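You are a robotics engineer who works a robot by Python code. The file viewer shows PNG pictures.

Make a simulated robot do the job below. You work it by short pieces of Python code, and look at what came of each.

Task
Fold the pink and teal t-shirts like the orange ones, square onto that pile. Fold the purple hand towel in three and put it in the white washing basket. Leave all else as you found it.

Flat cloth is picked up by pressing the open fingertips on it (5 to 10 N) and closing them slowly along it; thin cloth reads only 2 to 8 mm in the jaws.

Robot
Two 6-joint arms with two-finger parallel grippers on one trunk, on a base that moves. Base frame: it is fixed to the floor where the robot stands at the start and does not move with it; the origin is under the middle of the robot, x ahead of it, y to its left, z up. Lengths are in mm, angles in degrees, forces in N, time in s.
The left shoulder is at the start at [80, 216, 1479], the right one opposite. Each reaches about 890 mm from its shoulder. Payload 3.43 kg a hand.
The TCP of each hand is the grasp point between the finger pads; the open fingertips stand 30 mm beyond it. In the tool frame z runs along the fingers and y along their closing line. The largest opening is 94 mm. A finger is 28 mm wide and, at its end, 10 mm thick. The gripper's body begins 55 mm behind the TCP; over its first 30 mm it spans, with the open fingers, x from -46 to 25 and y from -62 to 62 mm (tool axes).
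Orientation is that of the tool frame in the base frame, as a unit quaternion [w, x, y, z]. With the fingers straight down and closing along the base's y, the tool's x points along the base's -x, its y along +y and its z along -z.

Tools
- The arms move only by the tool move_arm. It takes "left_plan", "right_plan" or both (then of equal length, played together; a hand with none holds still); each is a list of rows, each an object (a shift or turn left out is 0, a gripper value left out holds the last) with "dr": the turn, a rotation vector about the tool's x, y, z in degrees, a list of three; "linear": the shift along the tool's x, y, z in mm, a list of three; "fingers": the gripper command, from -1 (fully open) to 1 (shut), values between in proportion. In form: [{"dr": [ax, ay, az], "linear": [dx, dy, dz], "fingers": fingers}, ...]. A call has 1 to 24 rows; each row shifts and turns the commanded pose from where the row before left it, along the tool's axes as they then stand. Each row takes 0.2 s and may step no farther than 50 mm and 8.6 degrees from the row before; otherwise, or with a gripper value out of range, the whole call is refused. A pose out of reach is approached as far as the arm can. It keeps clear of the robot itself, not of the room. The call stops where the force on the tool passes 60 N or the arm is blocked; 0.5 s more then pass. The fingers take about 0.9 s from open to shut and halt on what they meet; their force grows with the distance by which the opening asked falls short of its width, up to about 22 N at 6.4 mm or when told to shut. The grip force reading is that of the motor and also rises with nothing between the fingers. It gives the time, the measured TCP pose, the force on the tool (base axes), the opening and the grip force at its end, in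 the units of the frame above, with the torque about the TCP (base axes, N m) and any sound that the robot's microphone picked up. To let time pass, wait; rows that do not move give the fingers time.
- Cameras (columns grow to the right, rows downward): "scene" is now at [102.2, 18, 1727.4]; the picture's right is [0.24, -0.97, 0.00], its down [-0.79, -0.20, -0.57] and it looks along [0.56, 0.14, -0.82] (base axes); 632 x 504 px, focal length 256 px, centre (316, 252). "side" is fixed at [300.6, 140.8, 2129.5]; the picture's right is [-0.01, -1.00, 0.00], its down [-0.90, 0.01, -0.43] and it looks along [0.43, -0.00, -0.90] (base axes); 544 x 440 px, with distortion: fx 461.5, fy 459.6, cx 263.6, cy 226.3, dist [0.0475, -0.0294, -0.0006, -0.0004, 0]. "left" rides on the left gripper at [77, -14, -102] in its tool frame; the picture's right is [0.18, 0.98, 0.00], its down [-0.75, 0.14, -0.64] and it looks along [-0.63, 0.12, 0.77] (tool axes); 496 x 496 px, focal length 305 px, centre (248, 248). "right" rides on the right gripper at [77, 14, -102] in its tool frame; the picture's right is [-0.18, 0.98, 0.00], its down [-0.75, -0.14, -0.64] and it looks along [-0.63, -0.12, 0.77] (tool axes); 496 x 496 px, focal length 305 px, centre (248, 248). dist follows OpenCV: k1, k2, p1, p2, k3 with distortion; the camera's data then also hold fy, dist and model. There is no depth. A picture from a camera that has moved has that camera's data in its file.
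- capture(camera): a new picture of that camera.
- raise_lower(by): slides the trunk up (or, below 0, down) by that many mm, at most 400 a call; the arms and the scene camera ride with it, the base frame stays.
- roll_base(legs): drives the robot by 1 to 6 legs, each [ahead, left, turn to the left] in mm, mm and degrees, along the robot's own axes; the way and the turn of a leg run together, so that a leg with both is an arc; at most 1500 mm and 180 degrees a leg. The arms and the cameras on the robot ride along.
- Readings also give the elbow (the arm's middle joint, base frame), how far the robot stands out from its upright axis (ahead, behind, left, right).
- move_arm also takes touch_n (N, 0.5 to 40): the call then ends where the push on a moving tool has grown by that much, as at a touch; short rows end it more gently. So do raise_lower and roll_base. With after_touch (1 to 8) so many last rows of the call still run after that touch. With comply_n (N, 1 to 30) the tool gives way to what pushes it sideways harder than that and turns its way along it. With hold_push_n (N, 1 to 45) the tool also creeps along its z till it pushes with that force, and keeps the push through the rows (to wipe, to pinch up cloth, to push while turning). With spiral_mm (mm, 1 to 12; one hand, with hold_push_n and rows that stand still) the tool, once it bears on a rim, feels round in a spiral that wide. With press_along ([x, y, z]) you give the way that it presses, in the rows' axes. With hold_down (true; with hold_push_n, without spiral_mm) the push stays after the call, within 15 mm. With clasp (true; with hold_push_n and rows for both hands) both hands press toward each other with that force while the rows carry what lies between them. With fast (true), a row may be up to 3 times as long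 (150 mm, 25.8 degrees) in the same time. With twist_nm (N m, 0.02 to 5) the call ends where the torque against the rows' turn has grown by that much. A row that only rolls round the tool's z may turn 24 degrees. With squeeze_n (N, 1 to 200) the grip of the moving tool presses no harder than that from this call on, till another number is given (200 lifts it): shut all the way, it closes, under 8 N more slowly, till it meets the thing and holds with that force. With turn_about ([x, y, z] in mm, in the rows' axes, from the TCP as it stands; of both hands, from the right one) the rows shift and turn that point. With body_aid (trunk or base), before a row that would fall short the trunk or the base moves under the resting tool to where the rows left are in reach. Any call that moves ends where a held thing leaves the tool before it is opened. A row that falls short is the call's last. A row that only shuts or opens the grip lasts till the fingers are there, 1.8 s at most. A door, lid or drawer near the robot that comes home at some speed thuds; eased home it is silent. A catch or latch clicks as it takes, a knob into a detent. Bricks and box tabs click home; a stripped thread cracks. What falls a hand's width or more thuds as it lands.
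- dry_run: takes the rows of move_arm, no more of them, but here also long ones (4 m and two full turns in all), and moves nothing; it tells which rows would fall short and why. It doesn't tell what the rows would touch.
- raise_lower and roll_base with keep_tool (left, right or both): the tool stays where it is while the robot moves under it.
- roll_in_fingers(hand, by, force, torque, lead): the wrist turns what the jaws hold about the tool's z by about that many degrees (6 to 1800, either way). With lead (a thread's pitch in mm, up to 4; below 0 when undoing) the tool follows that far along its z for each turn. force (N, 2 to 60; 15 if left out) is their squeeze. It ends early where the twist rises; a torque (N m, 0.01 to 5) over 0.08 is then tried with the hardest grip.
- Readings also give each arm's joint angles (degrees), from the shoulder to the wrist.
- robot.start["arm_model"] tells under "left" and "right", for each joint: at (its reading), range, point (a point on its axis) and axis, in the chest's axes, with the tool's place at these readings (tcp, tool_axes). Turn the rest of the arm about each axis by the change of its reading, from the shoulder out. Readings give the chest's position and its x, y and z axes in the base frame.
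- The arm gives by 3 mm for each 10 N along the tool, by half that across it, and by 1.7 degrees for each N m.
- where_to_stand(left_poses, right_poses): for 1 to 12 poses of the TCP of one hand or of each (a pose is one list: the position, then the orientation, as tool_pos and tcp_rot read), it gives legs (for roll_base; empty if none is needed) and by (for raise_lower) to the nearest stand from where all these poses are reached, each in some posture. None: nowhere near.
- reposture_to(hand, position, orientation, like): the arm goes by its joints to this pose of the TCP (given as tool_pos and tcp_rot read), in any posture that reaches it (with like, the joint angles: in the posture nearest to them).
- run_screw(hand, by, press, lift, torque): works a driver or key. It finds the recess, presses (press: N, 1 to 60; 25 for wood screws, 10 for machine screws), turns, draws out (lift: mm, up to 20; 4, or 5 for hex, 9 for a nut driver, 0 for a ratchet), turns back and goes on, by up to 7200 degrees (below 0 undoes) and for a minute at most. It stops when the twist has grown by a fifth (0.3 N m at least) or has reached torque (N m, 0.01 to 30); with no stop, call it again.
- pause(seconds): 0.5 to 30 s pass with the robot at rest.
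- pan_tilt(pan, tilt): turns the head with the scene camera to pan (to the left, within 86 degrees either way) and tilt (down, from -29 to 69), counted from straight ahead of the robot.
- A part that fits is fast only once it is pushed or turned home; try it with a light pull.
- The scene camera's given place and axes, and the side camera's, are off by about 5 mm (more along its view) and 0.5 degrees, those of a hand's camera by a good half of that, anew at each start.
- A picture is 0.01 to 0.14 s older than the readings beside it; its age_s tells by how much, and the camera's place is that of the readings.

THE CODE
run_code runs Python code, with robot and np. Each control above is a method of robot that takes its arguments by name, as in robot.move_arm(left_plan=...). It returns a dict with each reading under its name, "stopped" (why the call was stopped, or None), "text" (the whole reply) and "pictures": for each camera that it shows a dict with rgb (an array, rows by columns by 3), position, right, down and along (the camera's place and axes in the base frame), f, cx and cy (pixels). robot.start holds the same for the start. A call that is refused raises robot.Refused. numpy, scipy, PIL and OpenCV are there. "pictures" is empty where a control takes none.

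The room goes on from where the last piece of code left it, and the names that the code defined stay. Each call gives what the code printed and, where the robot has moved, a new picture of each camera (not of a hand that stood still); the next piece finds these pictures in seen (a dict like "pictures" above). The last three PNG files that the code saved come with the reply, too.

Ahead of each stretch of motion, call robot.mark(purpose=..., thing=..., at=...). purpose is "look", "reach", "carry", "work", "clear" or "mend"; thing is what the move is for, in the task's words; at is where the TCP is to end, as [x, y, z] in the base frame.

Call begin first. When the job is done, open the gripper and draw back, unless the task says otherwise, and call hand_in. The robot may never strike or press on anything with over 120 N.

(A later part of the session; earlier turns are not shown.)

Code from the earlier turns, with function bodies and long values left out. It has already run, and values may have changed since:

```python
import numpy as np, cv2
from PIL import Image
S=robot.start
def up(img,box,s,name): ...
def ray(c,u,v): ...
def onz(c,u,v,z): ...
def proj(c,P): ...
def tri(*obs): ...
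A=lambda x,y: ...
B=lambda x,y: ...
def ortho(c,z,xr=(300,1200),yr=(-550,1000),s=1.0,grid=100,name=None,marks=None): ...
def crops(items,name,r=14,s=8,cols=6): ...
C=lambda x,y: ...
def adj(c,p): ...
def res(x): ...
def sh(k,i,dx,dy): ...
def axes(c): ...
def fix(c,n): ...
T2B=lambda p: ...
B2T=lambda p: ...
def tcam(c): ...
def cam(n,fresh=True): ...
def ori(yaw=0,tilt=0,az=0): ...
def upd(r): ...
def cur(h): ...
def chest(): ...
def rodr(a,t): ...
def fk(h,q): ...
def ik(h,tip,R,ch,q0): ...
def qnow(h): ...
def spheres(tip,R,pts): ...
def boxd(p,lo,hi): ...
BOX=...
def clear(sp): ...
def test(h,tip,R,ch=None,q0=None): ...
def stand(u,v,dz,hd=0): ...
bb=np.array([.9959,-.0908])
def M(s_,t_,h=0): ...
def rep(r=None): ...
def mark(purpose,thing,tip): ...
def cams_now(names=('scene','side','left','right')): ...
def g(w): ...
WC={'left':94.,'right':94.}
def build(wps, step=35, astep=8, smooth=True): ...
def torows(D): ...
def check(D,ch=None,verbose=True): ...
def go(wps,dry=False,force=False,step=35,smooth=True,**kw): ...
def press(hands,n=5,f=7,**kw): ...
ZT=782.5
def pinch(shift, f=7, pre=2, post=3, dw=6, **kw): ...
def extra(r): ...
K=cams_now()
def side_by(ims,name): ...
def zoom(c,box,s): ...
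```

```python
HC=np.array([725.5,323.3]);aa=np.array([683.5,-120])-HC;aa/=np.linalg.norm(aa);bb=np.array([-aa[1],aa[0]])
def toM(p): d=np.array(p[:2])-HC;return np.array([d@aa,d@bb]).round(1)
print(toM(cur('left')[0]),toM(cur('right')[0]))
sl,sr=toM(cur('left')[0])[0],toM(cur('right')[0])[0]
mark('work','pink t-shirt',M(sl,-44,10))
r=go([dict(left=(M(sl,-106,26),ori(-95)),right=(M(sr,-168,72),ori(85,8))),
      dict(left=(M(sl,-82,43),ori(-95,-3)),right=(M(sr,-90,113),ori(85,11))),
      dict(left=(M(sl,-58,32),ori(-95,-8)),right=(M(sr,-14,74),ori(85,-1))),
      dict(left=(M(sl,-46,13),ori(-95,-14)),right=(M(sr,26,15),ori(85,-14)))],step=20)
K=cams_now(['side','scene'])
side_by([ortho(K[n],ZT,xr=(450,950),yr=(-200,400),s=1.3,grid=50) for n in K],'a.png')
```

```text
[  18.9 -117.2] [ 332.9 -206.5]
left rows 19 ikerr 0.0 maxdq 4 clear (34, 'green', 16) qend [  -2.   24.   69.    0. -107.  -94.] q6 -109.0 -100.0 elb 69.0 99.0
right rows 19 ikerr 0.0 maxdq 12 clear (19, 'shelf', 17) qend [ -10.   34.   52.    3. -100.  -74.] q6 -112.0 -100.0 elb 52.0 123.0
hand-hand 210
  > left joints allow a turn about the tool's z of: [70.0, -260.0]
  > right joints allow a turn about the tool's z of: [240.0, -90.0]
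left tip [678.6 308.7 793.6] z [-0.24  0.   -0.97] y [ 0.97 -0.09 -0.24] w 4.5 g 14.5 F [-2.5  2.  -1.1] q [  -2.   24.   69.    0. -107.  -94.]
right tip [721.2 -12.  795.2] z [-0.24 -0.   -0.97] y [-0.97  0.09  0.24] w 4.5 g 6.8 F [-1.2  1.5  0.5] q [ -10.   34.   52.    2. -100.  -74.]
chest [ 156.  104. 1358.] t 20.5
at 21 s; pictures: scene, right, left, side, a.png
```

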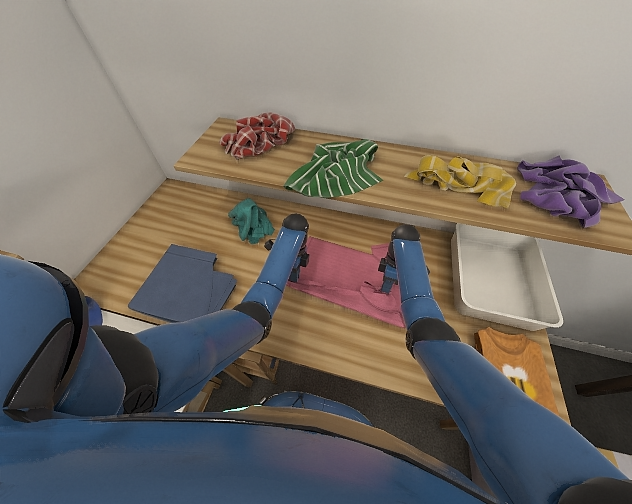

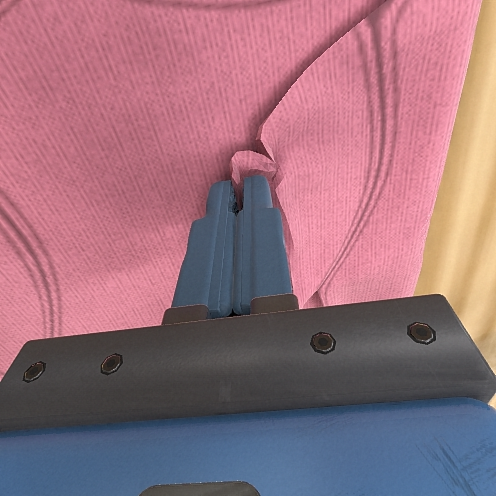

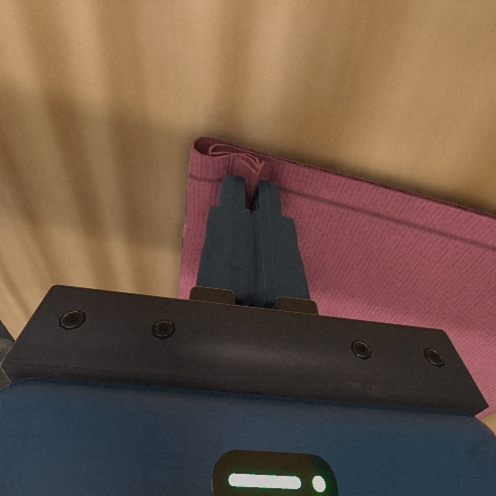

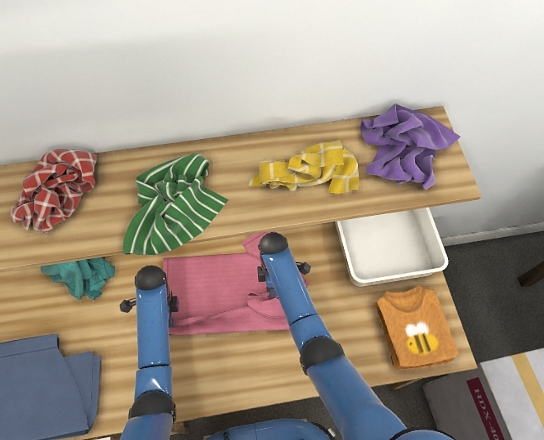

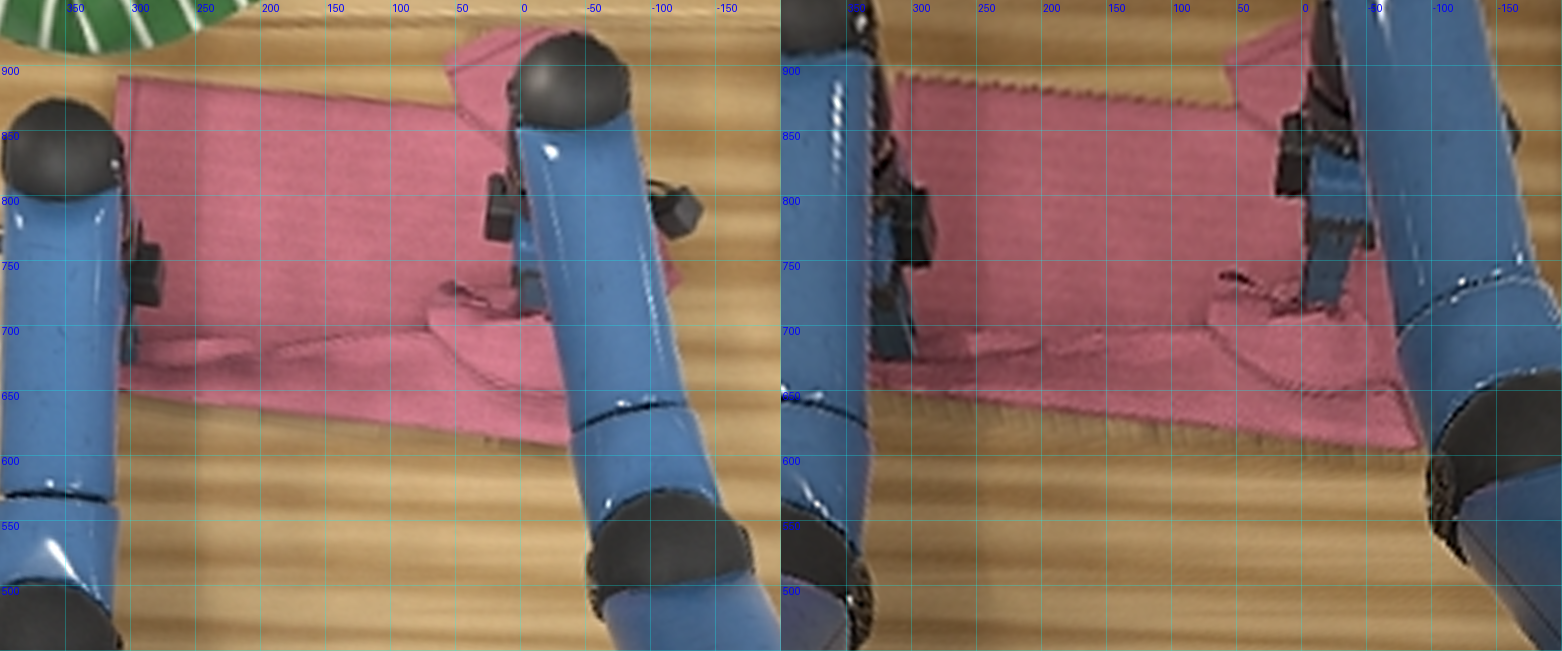

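```python
mark('clear','pink t-shirt',M(sl,-20,70))
r=go([dict(left=(M(sl,-46,13),None,26),right=(M(sr,26,15),None,26)),
      dict(left=(M(sl,-38,38),ori(-90,-4),30),right=(M(sr,32,38),ori(80,2),30),n=2),
      dict(left=(M(sl+0,-10,70),ori(-50,20),36),right=(M(sr,42,70),ori(40,20),36))],step=25)
def look(names=('side','scene'),xr=(450,950),yr=(-200,400),s=1.3,z=None,name='a.png',grid=50):
    global K
    K=cams_now()
    side_by([ortho(K[n],ZT if z is None else z,xr=xr,yr=yr,s=s,grid=grid) for n in names],name)
look()
```

```text
left rows 10 ikerr 0.0 maxdq 7 clear (28, 'green', 4) qend [ -3.   8. 101.  -1. -89. -48.] q6 -107.0 -89.0 elb 69.0 101.0
right rows 10 ikerr 0.0 maxdq 10 clear (29, 'shelf', 3) qend [-13.  13.  95.  -5. -88. -27.] q6 -101.0 -88.0 elb 52.0 95.0
hand-hand 172
  > left joints allow a turn about the tool's z of: [120.0, -220.0]
  > right joints allow a turn about the tool's z of: [200.0, -140.0]
left tip [713.7 305.3 852.2] z [ 0.34  0.   -0.94] y [0.72 0.65 0.26] w 34.6 g 0.0 F [-1.5  1.6 -0.4] q [ -3.   8. 101.  -1. -89. -48.]
right tip [735.  -12.1 853.4] z [ 0.34  0.   -0.94] y [-0.6   0.77 -0.22] w 34.6 g 0.0 F [-0.1  0.1 -0.4] q [-13.  13.  95.  -4. -88. -27.]
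chest [ 156.  104. 1358.] t 23.2
at 23 s; pictures: scene, right, left, side, a.png
```

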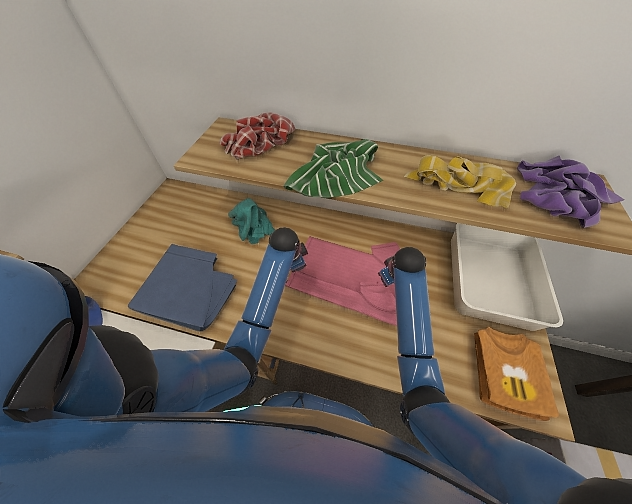

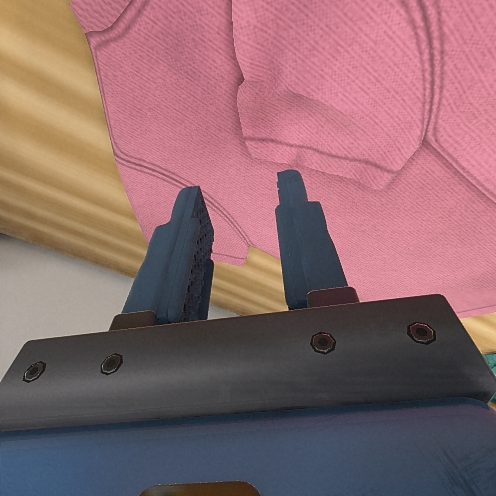

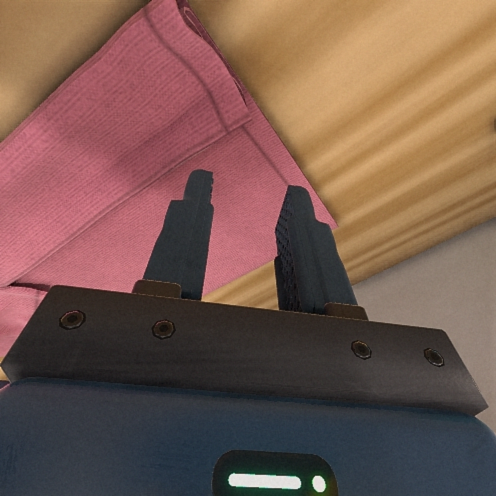

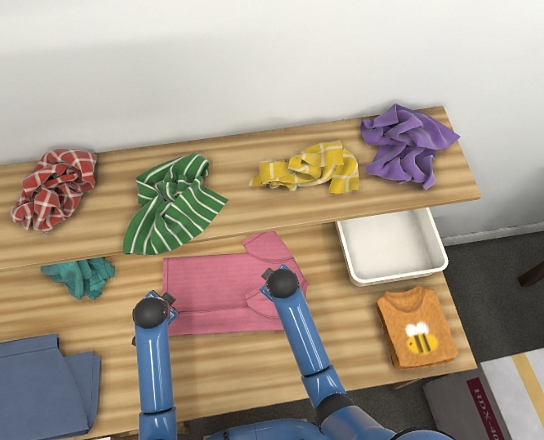

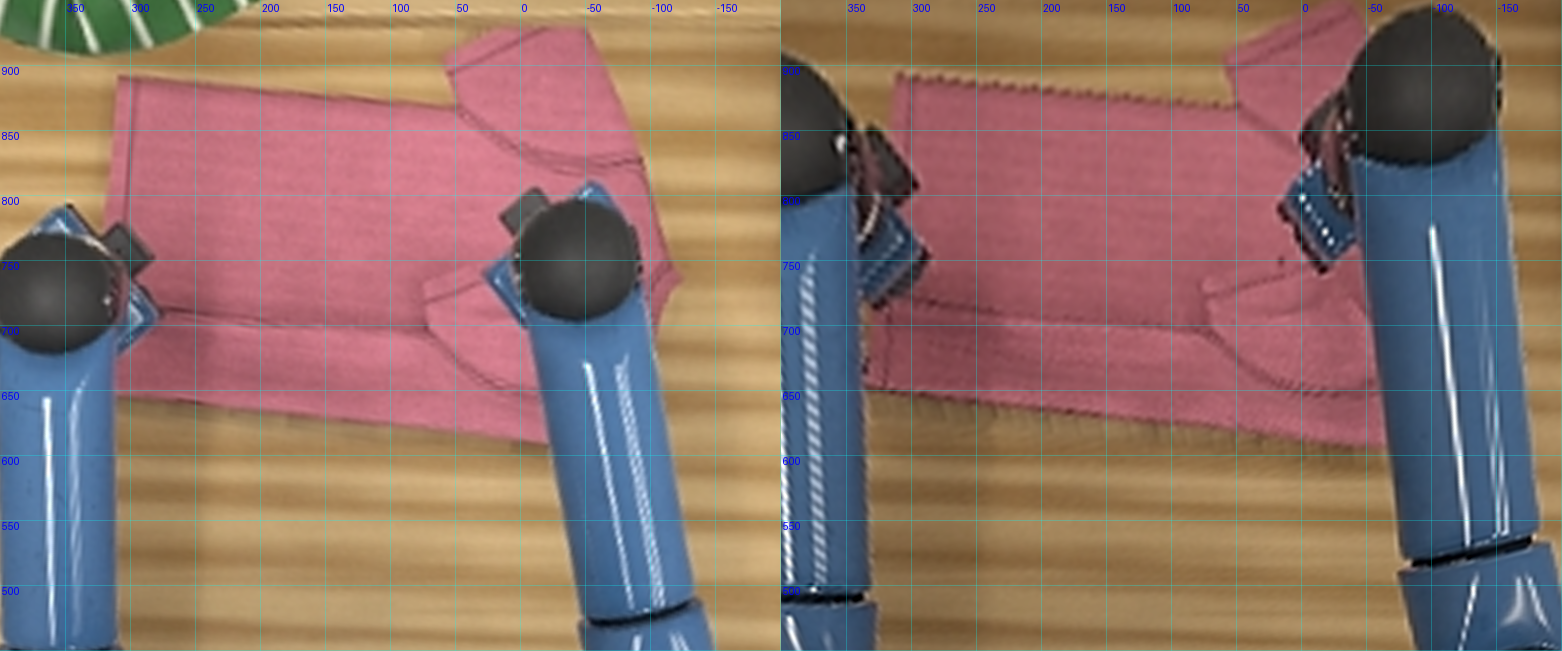

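```python
print('hem far',toM(onz(K['left'],338,227,ZT+2)),'cuff low',toM(onz(K['right'],246,265,ZT+2)),'armpit',toM(onz(K['right'],251,245,ZT+2)))
RF=ori(-5.4,34,-5.4)
mark('reach','pink t-shirt',M(24,155,6))
r=go([dict(left=(M(24,128,34),ori(-12,31,-5.4),36),right=(M(326,190,36),ori(2,33,-5.4),36)),dict(left=(M(24,155,10),RF,36),right=(M(326,233,10),RF,36),n=3)],step=30)
look(xr=(600,1000))
```

```text
hem far [ -1.9 162.2] cuff low [239.6 208. ] armpit [258.8 168.8]
left rows 9 ikerr 0.0 maxdq 6 clear (35, 'green', 4) qend [ -3.  28.  57.   2. -51.  -4.] q6 -89.0 -51.0 elb 57.0 101.0
right rows 9 ikerr 0.0 maxdq 13 clear (40, 'shelf', 4) qend [-10.  44.  27. -14. -39.  24.] q6 -88.0 -39.0 elb 27.0 95.0
hand-hand 148
  > left joints allow a turn about the tool's z of: [160.0, -170.0]
  > right joints allow a turn about the tool's z of: [140.0, -190.0]
left tip [877.9 284.2 793. ] z [ 0.55 -0.06 -0.83] y [0.1  0.99 0.  ] w 34.6 g 0.1 F [-0.8 -0.4  1.6] q [ -3.  28.  57.   2. -51.  -4.]
right tip [927.2 -23.6 791.9] z [ 0.56 -0.05 -0.83] y [0.1  1.   0.01] w 34.6 g 0.1 F [-1.4  0.   1.3] q [-10.  44.  26. -14. -39.  24.]
chest [ 156.  104. 1358.] t 25.5
at 26 s; pictures: scene, right, left, side, a.png
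```

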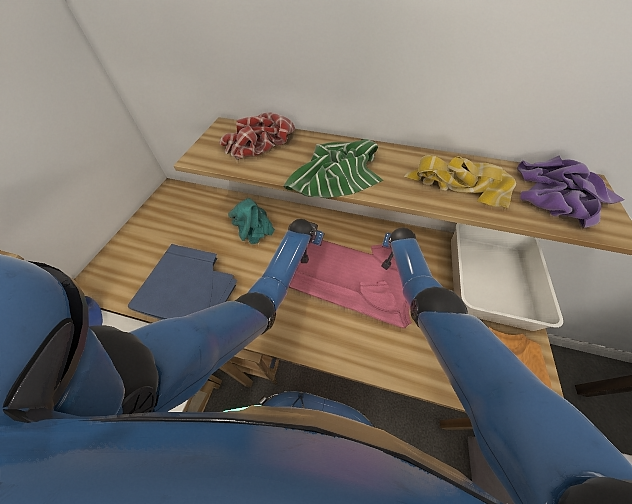

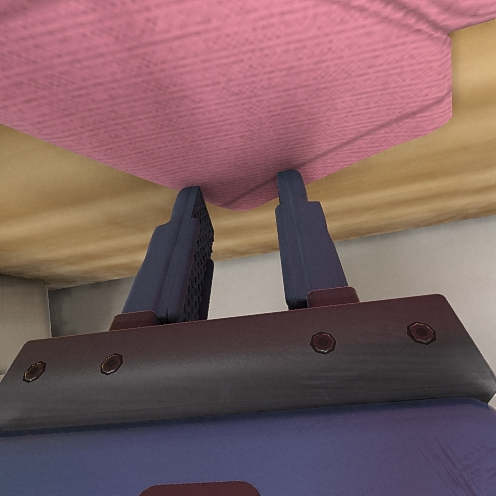

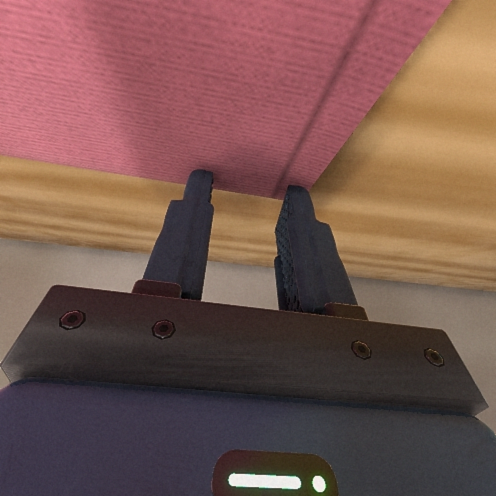

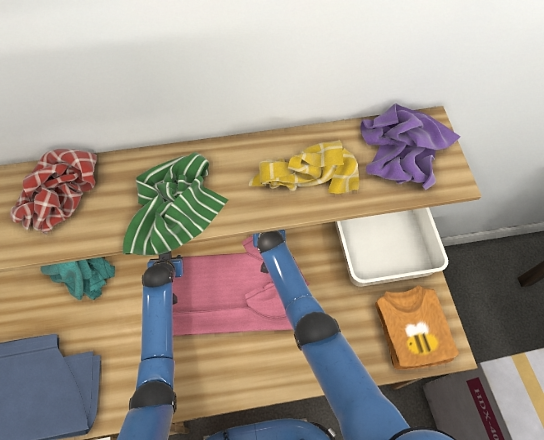

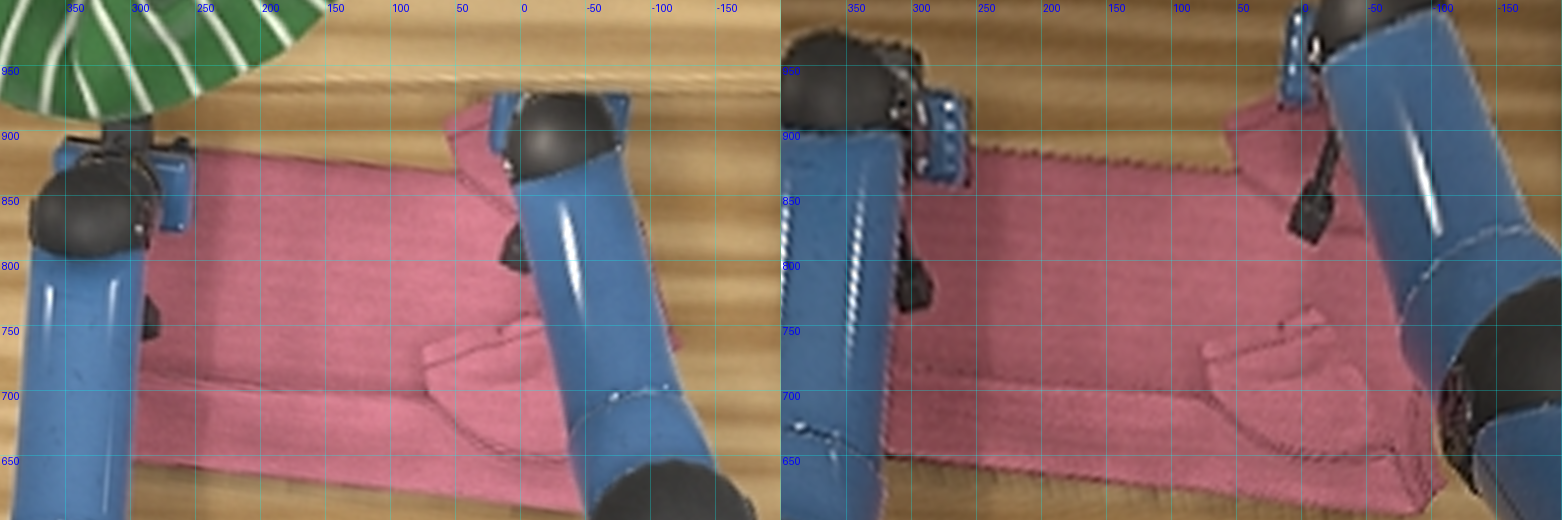

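```python
def pinch(shift,f=7,pre=4,post=3,dw=6,**kw):
    n=int(np.ceil((max(WC[h] for h in shift)-12)/dw))+1;plans={}
    for h,v in shift.items():
        _,R=cur(h);ws=np.r_[np.linspace(WC[h],12,n)[1:],0]
        dws=-np.diff(np.r_[WC[h],ws[:-1],4.5]);fr=dws/dws.sum()
        d=R.inv().apply(np.r_[v[:2],0])
        plans[h+'_plan']=[{'fingers':g(WC[h])}]*pre+[{'fingers':g(w),'linear':[float(x) for x in d*k]} for w,k in zip(ws,fr)]+[{'fingers':1.}]*post
        WC[h]=0.
    pa=[float(x) for x in R.inv().apply([0,0,-1])]
    r=upd(robot.move_arm(**plans,hold_push_n=f,press_along=pa,**kw));extra(r);rep(r);return r
r=pinch({'left':aa*14,'right':aa*0},pre=6)
K=cams_now()
side_by([zoom(K['left'],(150,100,350,300),3),zoom(K['right'],(150,100,350,300),3)],'b.png')
```

```text
> left_mean force: [-2.35, 3.13, 6.44]
  > right_mean force: [-0.25, 0.94, 6.83]
left tip [876.6 270.6 789.9] z [ 0.56 -0.06 -0.82] y [ 0.1   0.99 -0.  ] w 3.5 g 22.3 F [-2.8  2.9  7.1] q [ -4.  28.  56.   1. -49.  -2.]
right tip [927.7 -23.2 790. ] z [ 0.56 -0.05 -0.82] y [ 0.09  1.   -0.  ] w 3.5 g 4.8 F [0.3 2.  6.3] q [-10.  46.  23. -15. -36.  25.]
chest [ 154.  105. 1358.] t 28.6
at 29 s; pictures: scene, right, left, side, b.png
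```

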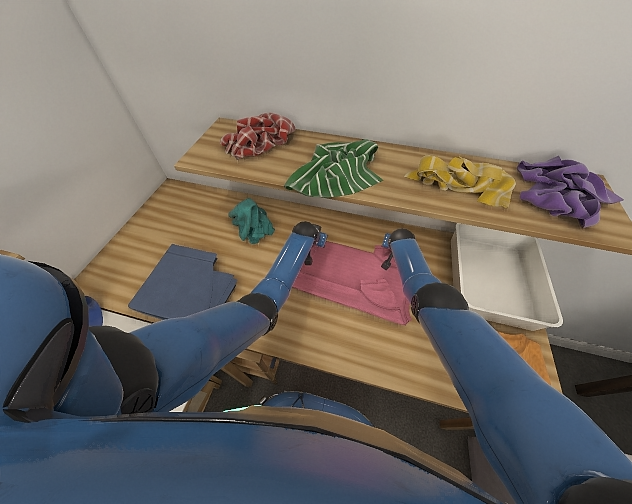

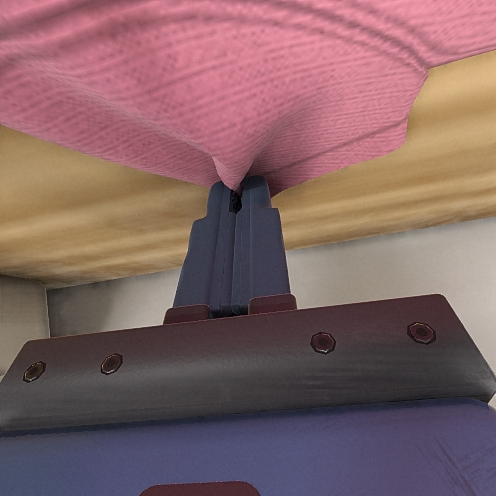

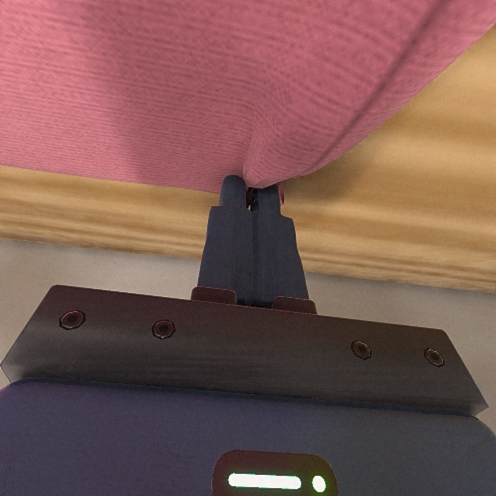

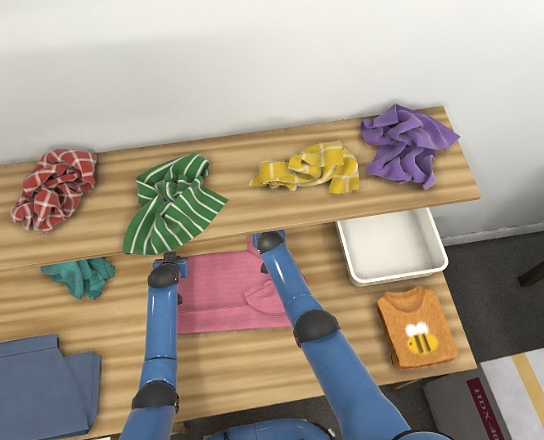

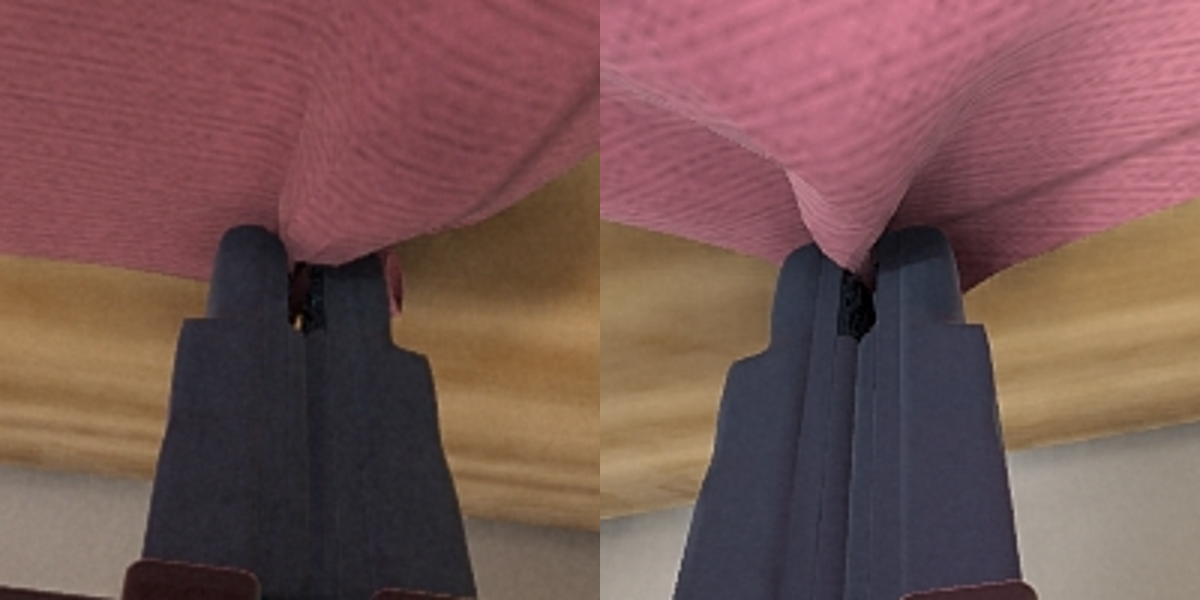

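```python
print(toM(cur('left')[0]),toM(cur('right')[0]))
sl,sr=toM(cur('left')[0])[0]-1,toM(cur('right')[0])[0]
o=lambda t:ori(-5.4,t,-5.4)
mark('work','pink t-shirt',M(sl,64,26))
r=go([dict(left=(M(sl,140,40),o(35)),right=(M(sr,188,84),o(34))),
      dict(left=(M(sl,106,60),o(38)),right=(M(sr,104,128),o(37))),
      dict(left=(M(sl,76,48),o(41)),right=(M(sr,28,92),o(41))),
      dict(left=(M(sl,63,27),o(44)),right=(M(sr,-8,36),o(44)))],step=20)
look()
```

```text
[ 38.2 155.4] [325.9 234. ]
left rows 19 ikerr 0.0 maxdq 3 clear (39, 'table', 19) qend [ -4.   5.  87.   2. -49.  -2.] q6 -60.0 -49.0 elb 56.0 88.0
right rows 19 ikerr 0.0 maxdq 16 clear (9, 'shelf', 5) qend [-23.  -7. 102. -23. -57.  35.] q6 -76.0 -36.0 elb 22.0 106.0
hand-hand 139
  > left joints allow a turn about the tool's z of: [170.0, -170.0]
  > right joints allow a turn about the tool's z of: [130.0, -200.0]
left tip [784.  279.5 805.3] z [ 0.69 -0.06 -0.73] y [ 0.09  1.   -0.  ] w 3.5 g 21.8 F [-0.1  2.   2.8] q [ -4.   5.  87.   1. -48.  -2.]
right tip [ 6.864e+02 -6.000e-01  8.175e+02] z [ 0.68 -0.06 -0.73] y [0.1 1.  0. ] w 3.5 g 5.0 F [-0.5  0.9  1.3] q [-23.  -7. 102. -23. -58.  34.]
chest [ 156.  104. 1358.] t 32.7
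at 33 s; pictures: scene, right, left, side, a.png
```

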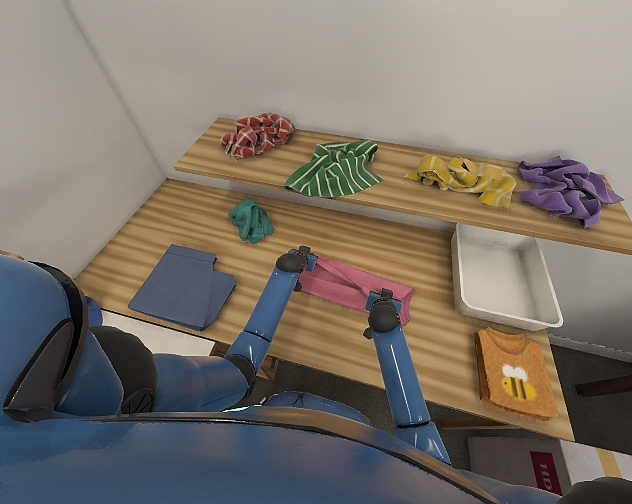

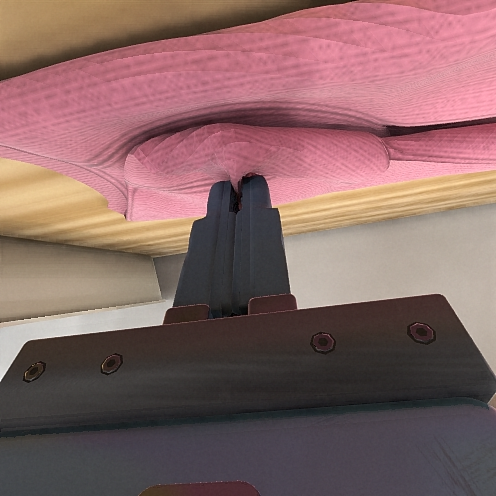

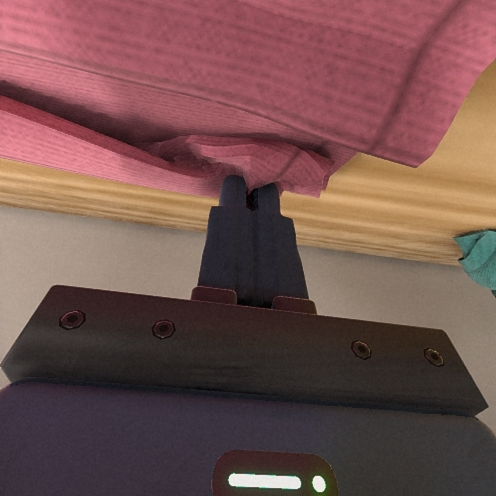

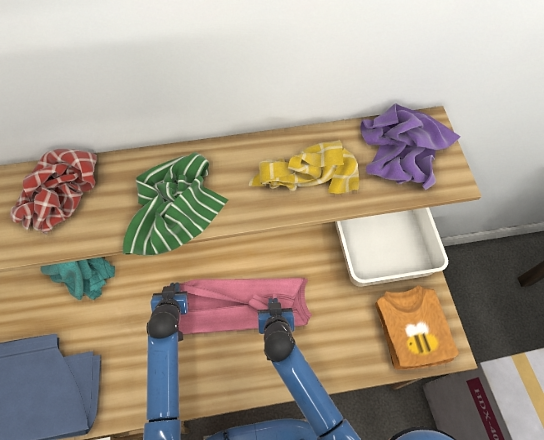

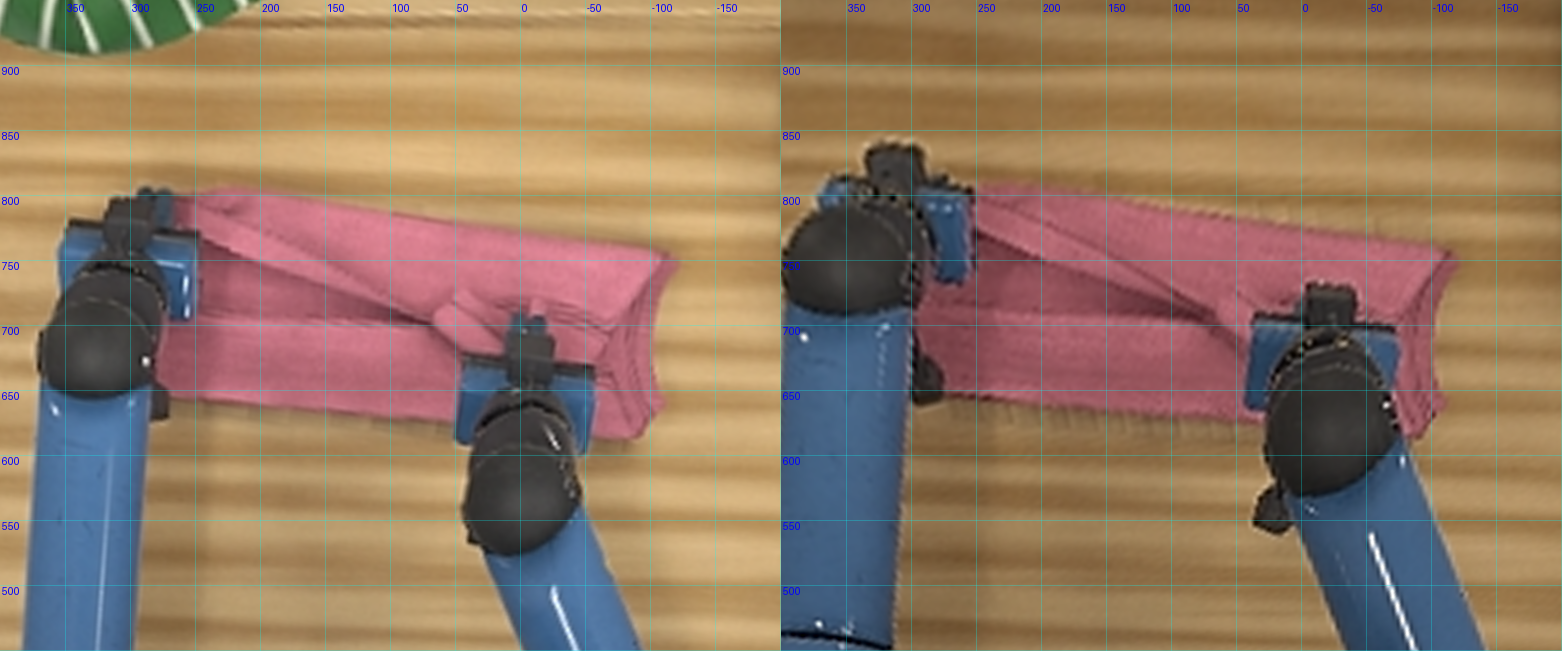

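```python
mark('work','pink t-shirt',M(sr,48,56))
r=go([dict(left=(M(sl,80,50),o(46)),right=(M(sr,30,92),o(50))),
      dict(left=(M(sl,100,62),o(48)),right=(M(sr,84,122),o(55))),
      dict(left=(M(sl,86,50),o(52)),right=(M(sr,58,92),o(59))),
      dict(left=(M(sl,80,38),o(53)),right=(M(sr,46,58),o(59)))],step=22)
look()
```

```text
left rows 11 ikerr 0.0 maxdq 4 clear (26, 'table', 11) qend [ -4.   4.  85.   2. -37.  -3.] q6 -49.0 -37.0 elb 85.0 88.0
right rows 11 ikerr 0.0 maxdq 6 clear (30, 'table', 11) qend [-22.  -4.  95. -37. -41.  45.] q6 -59.0 -41.0 elb 95.0 106.0
hand-hand 133
  > left joints allow a turn about the tool's z of: [170.0, -170.0]
  > right joints allow a turn about the tool's z of: [120.0, -210.0]
left tip [801.3 279.  819.9] z [ 0.8  -0.08 -0.6 ] y [0.1 1.  0. ] w 3.5 g 21.9 F [-0.1  2.   1.2] q [ -4.   4.  86.   3. -37.  -4.]
right tip [740.1  -5.4 840.2] z [ 0.85 -0.08 -0.52] y [0.09 1.   0.  ] w 3.5 g 4.5 F [ 0.2 -0.8  1.9] q [-22.  -4.  95. -37. -41.  45.]
chest [ 156.  104. 1358.] t 35.6
at 36 s; pictures: scene, right, left, side, a.png
```

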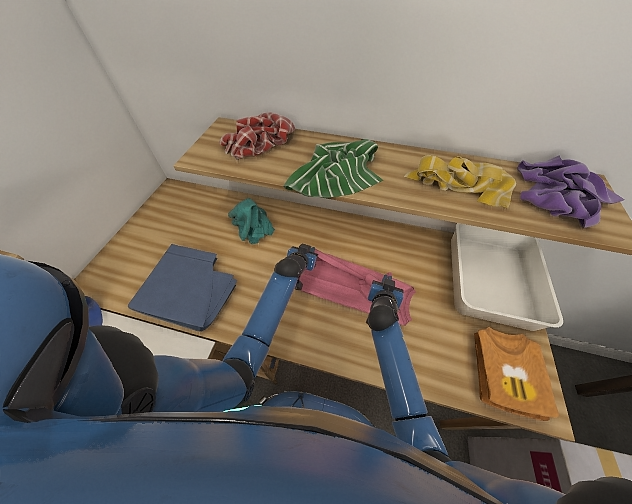

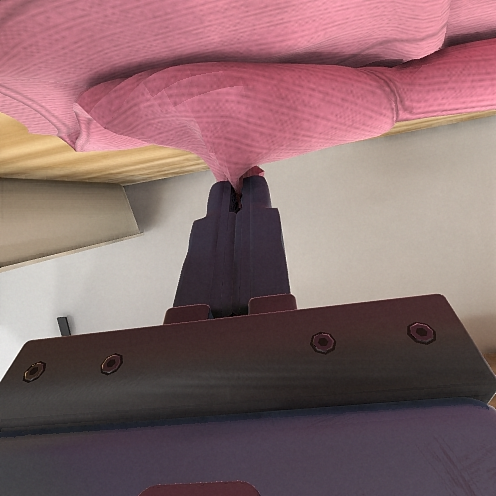

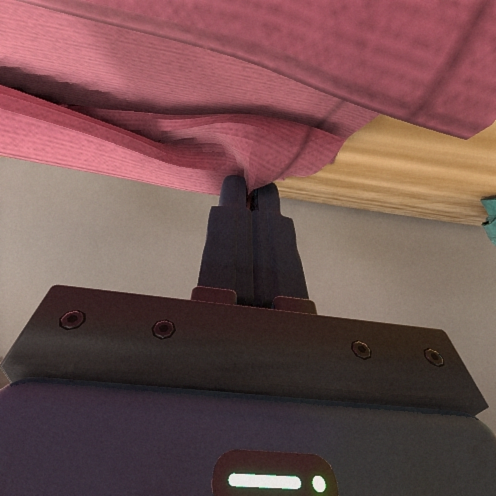

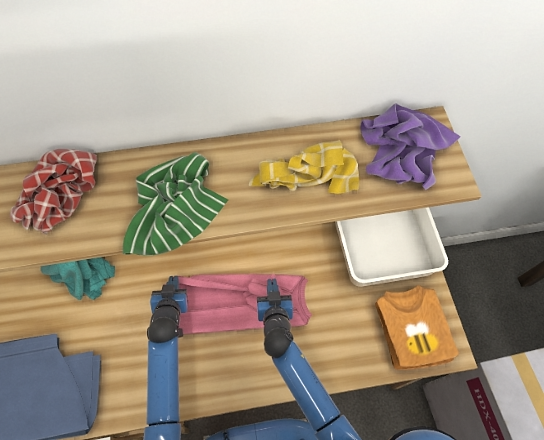

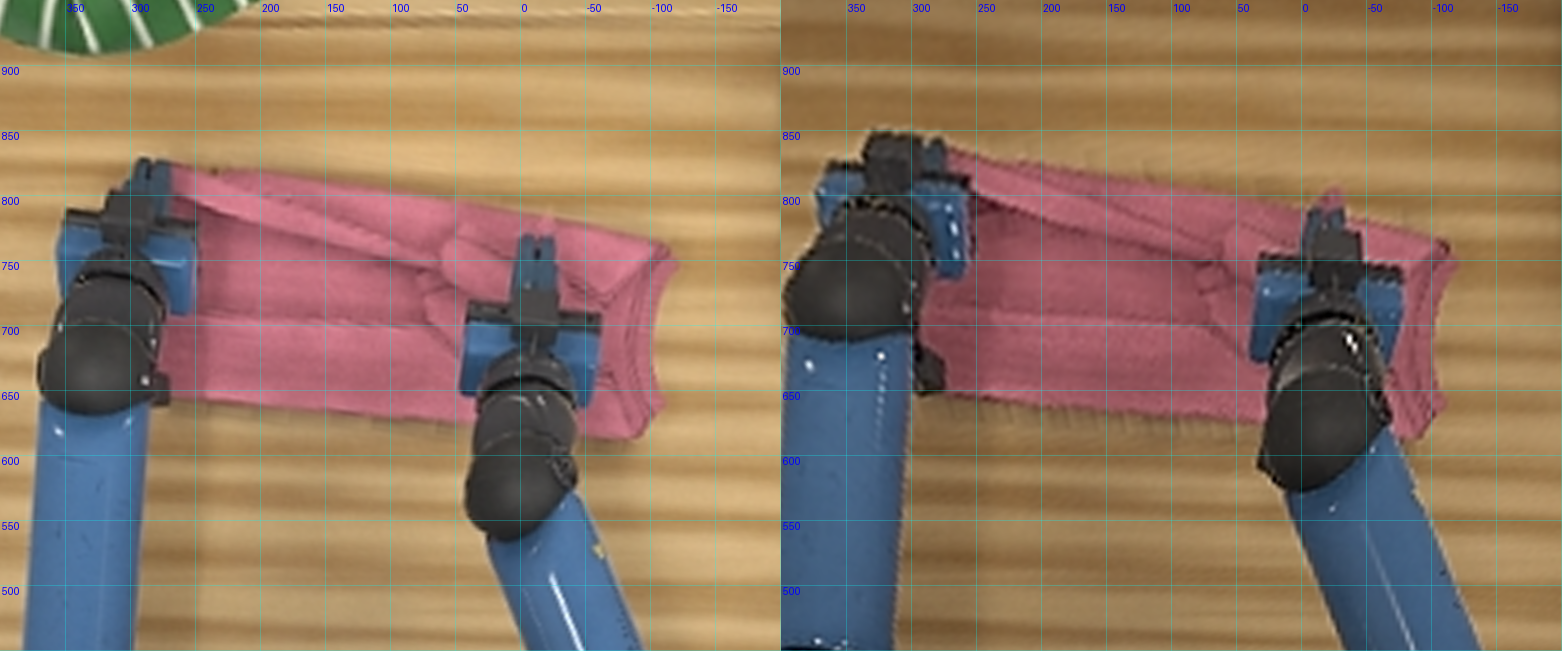

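```python
def spheres(tip,R,pts):
    el,wr=pts[2],pts[4];out=[(el+(wr-el)*f,48) for f in np.linspace(0,1,7)]
    T=lambda v:np.array(tip)+R.apply(np.array(v,float)-[0,0,30])
    out+=[(T([0,0,-160]),42),(T([0,0,-120]),42),(T([-10,45,-80]),35),(T([-10,-45,-80]),35),(T([77,0,-105]),26)]
    return out
r=go([dict(left=(M(sl,96,58),o(54)),right=(M(sr-3,96,112),o(66))),
      dict(left=(M(sl,106,64),o(55)),right=(M(sr-6,124,138),o(72))),
      dict(left=(M(sl,82,58),o(57)),right=(M(sr-2,76,120),o(75))),
      dict(left=(M(sl,62,43),o(58)),right=(M(sr,46,84),o(75)))],step=22)
look()
```

```text
left rows 12 ikerr 0.0 maxdq 2 clear (23, 'table', 12) qend [ -4.  -0.  89.   3. -30.  -4.] q6 -38.0 -30.0 elb 85.0 89.0
right rows 12 ikerr 0.0 maxdq 6 clear (19, 'table', 12) qend [-24.  -7.  92. -70. -31.  75.] q6 -41.0 -31.0 elb 92.0 95.0
hand-hand 128
  > left joints allow a turn about the tool's z of: [170.0, -170.0]
  > right joints allow a turn about the tool's z of: [90.0, -250.0]
left tip [784.3 279.9 825.7] z [ 0.84 -0.08 -0.53] y [ 0.09  1.   -0.  ] w 3.5 g 22.3 F [-0.6  0.7  1.9] q [ -4.  -0.  89.   4. -31.  -4.]
right tip [741.2  -5.5 866.6] z [ 0.96 -0.1  -0.26] y [ 0.1   1.   -0.01] w 3.5 g 4.7 F [-1.4  0.3  3. ] q [-24.  -7.  91. -71. -31.  76.]
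chest [ 156.  104. 1358.] t 38.3
at 39 s; pictures: scene, right, left, side, a.png
```

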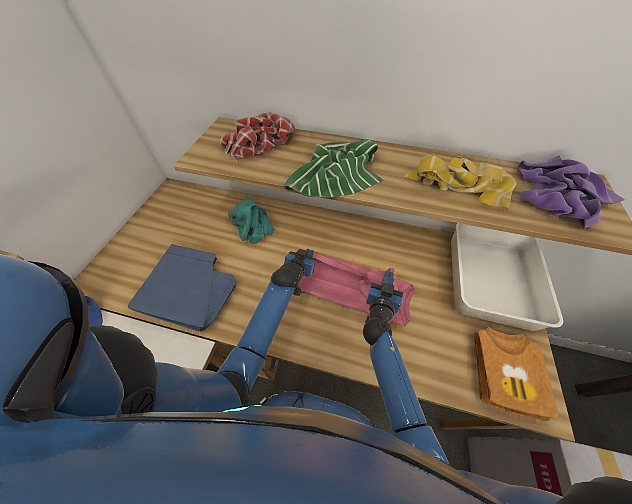

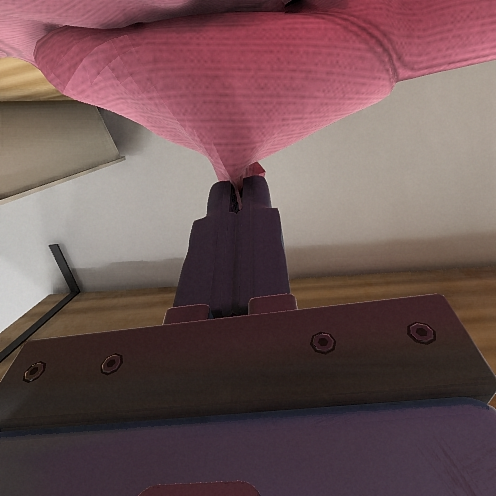

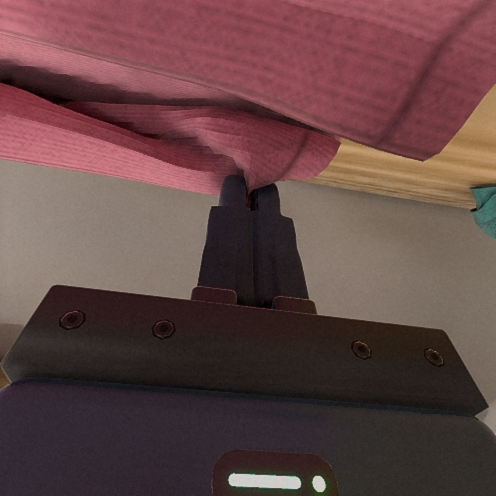

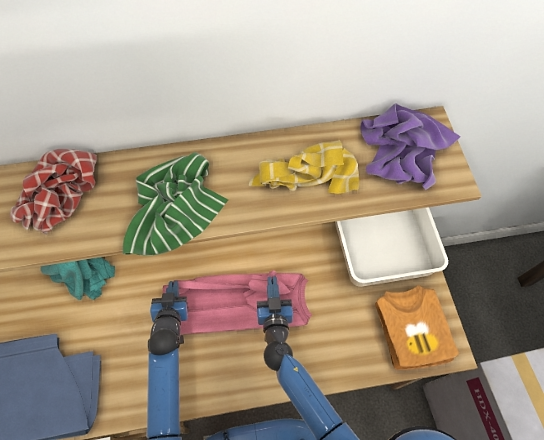

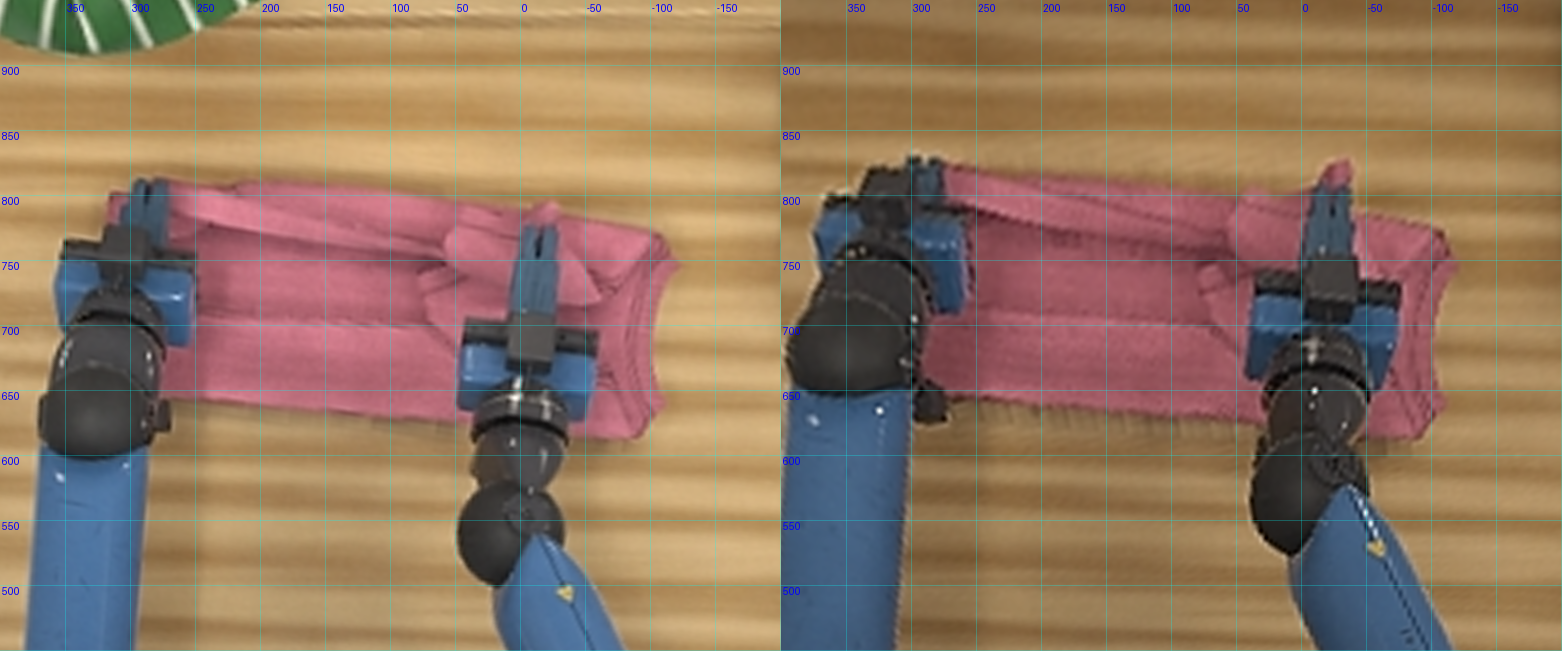

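```python
mark('clear','pink t-shirt',M(sr,-30,130))
r=go([dict(left=(M(sl,60,43),None,60),right=(M(sr,43,84),None,60)),
      dict(left=(M(sl,52,44),None,60),right=(M(sr,30,86),None,60),n=2),
      dict(left=(M(sl,20,66),o(50),60),right=(M(sr,0,104),o(66),60)),
      dict(left=(M(sl-10,-30,110),o(25),60),right=(M(sr+30,-40,120),o(40),60))],step=25)
look()
```

```text
left rows 9 ikerr 0.0 maxdq 12 clear (24, 'table', 0) qend [ -2.   3. 113.   1. -91.  -3.] q6 -91.0 -31.0 elb 89.0 113.0
right rows 9 ikerr 0.0 maxdq 13 clear (18, 'table', 0) qend [-20. -10. 122. -17. -76.  24.] q6 -76.0 -31.0 elb 91.0 122.0
hand-hand 131
  > left joints allow a turn about the tool's z of: [160.0, -170.0]
  > right joints allow a turn about the tool's z of: [140.0, -190.0]
left tip [692.3 299.6 892.3] z [ 0.43 -0.04 -0.9 ] y [0.1  1.   0.01] w 59.8 g 0.0 F [-1.9  0.6 -0.2] q [ -2.   3. 113.   1. -91.  -3.]
right tip [651.3 -27.2 902.5] z [ 0.64 -0.05 -0.77] y [0.09 1.   0.01] w 59.8 g 0.1 F [-1.   0.7  0.7] q [-20. -10. 123. -16. -76.  24.]
chest [ 156.  104. 1358.] t 40.9
at 41 s; pictures: scene, right, left, side, a.png
```

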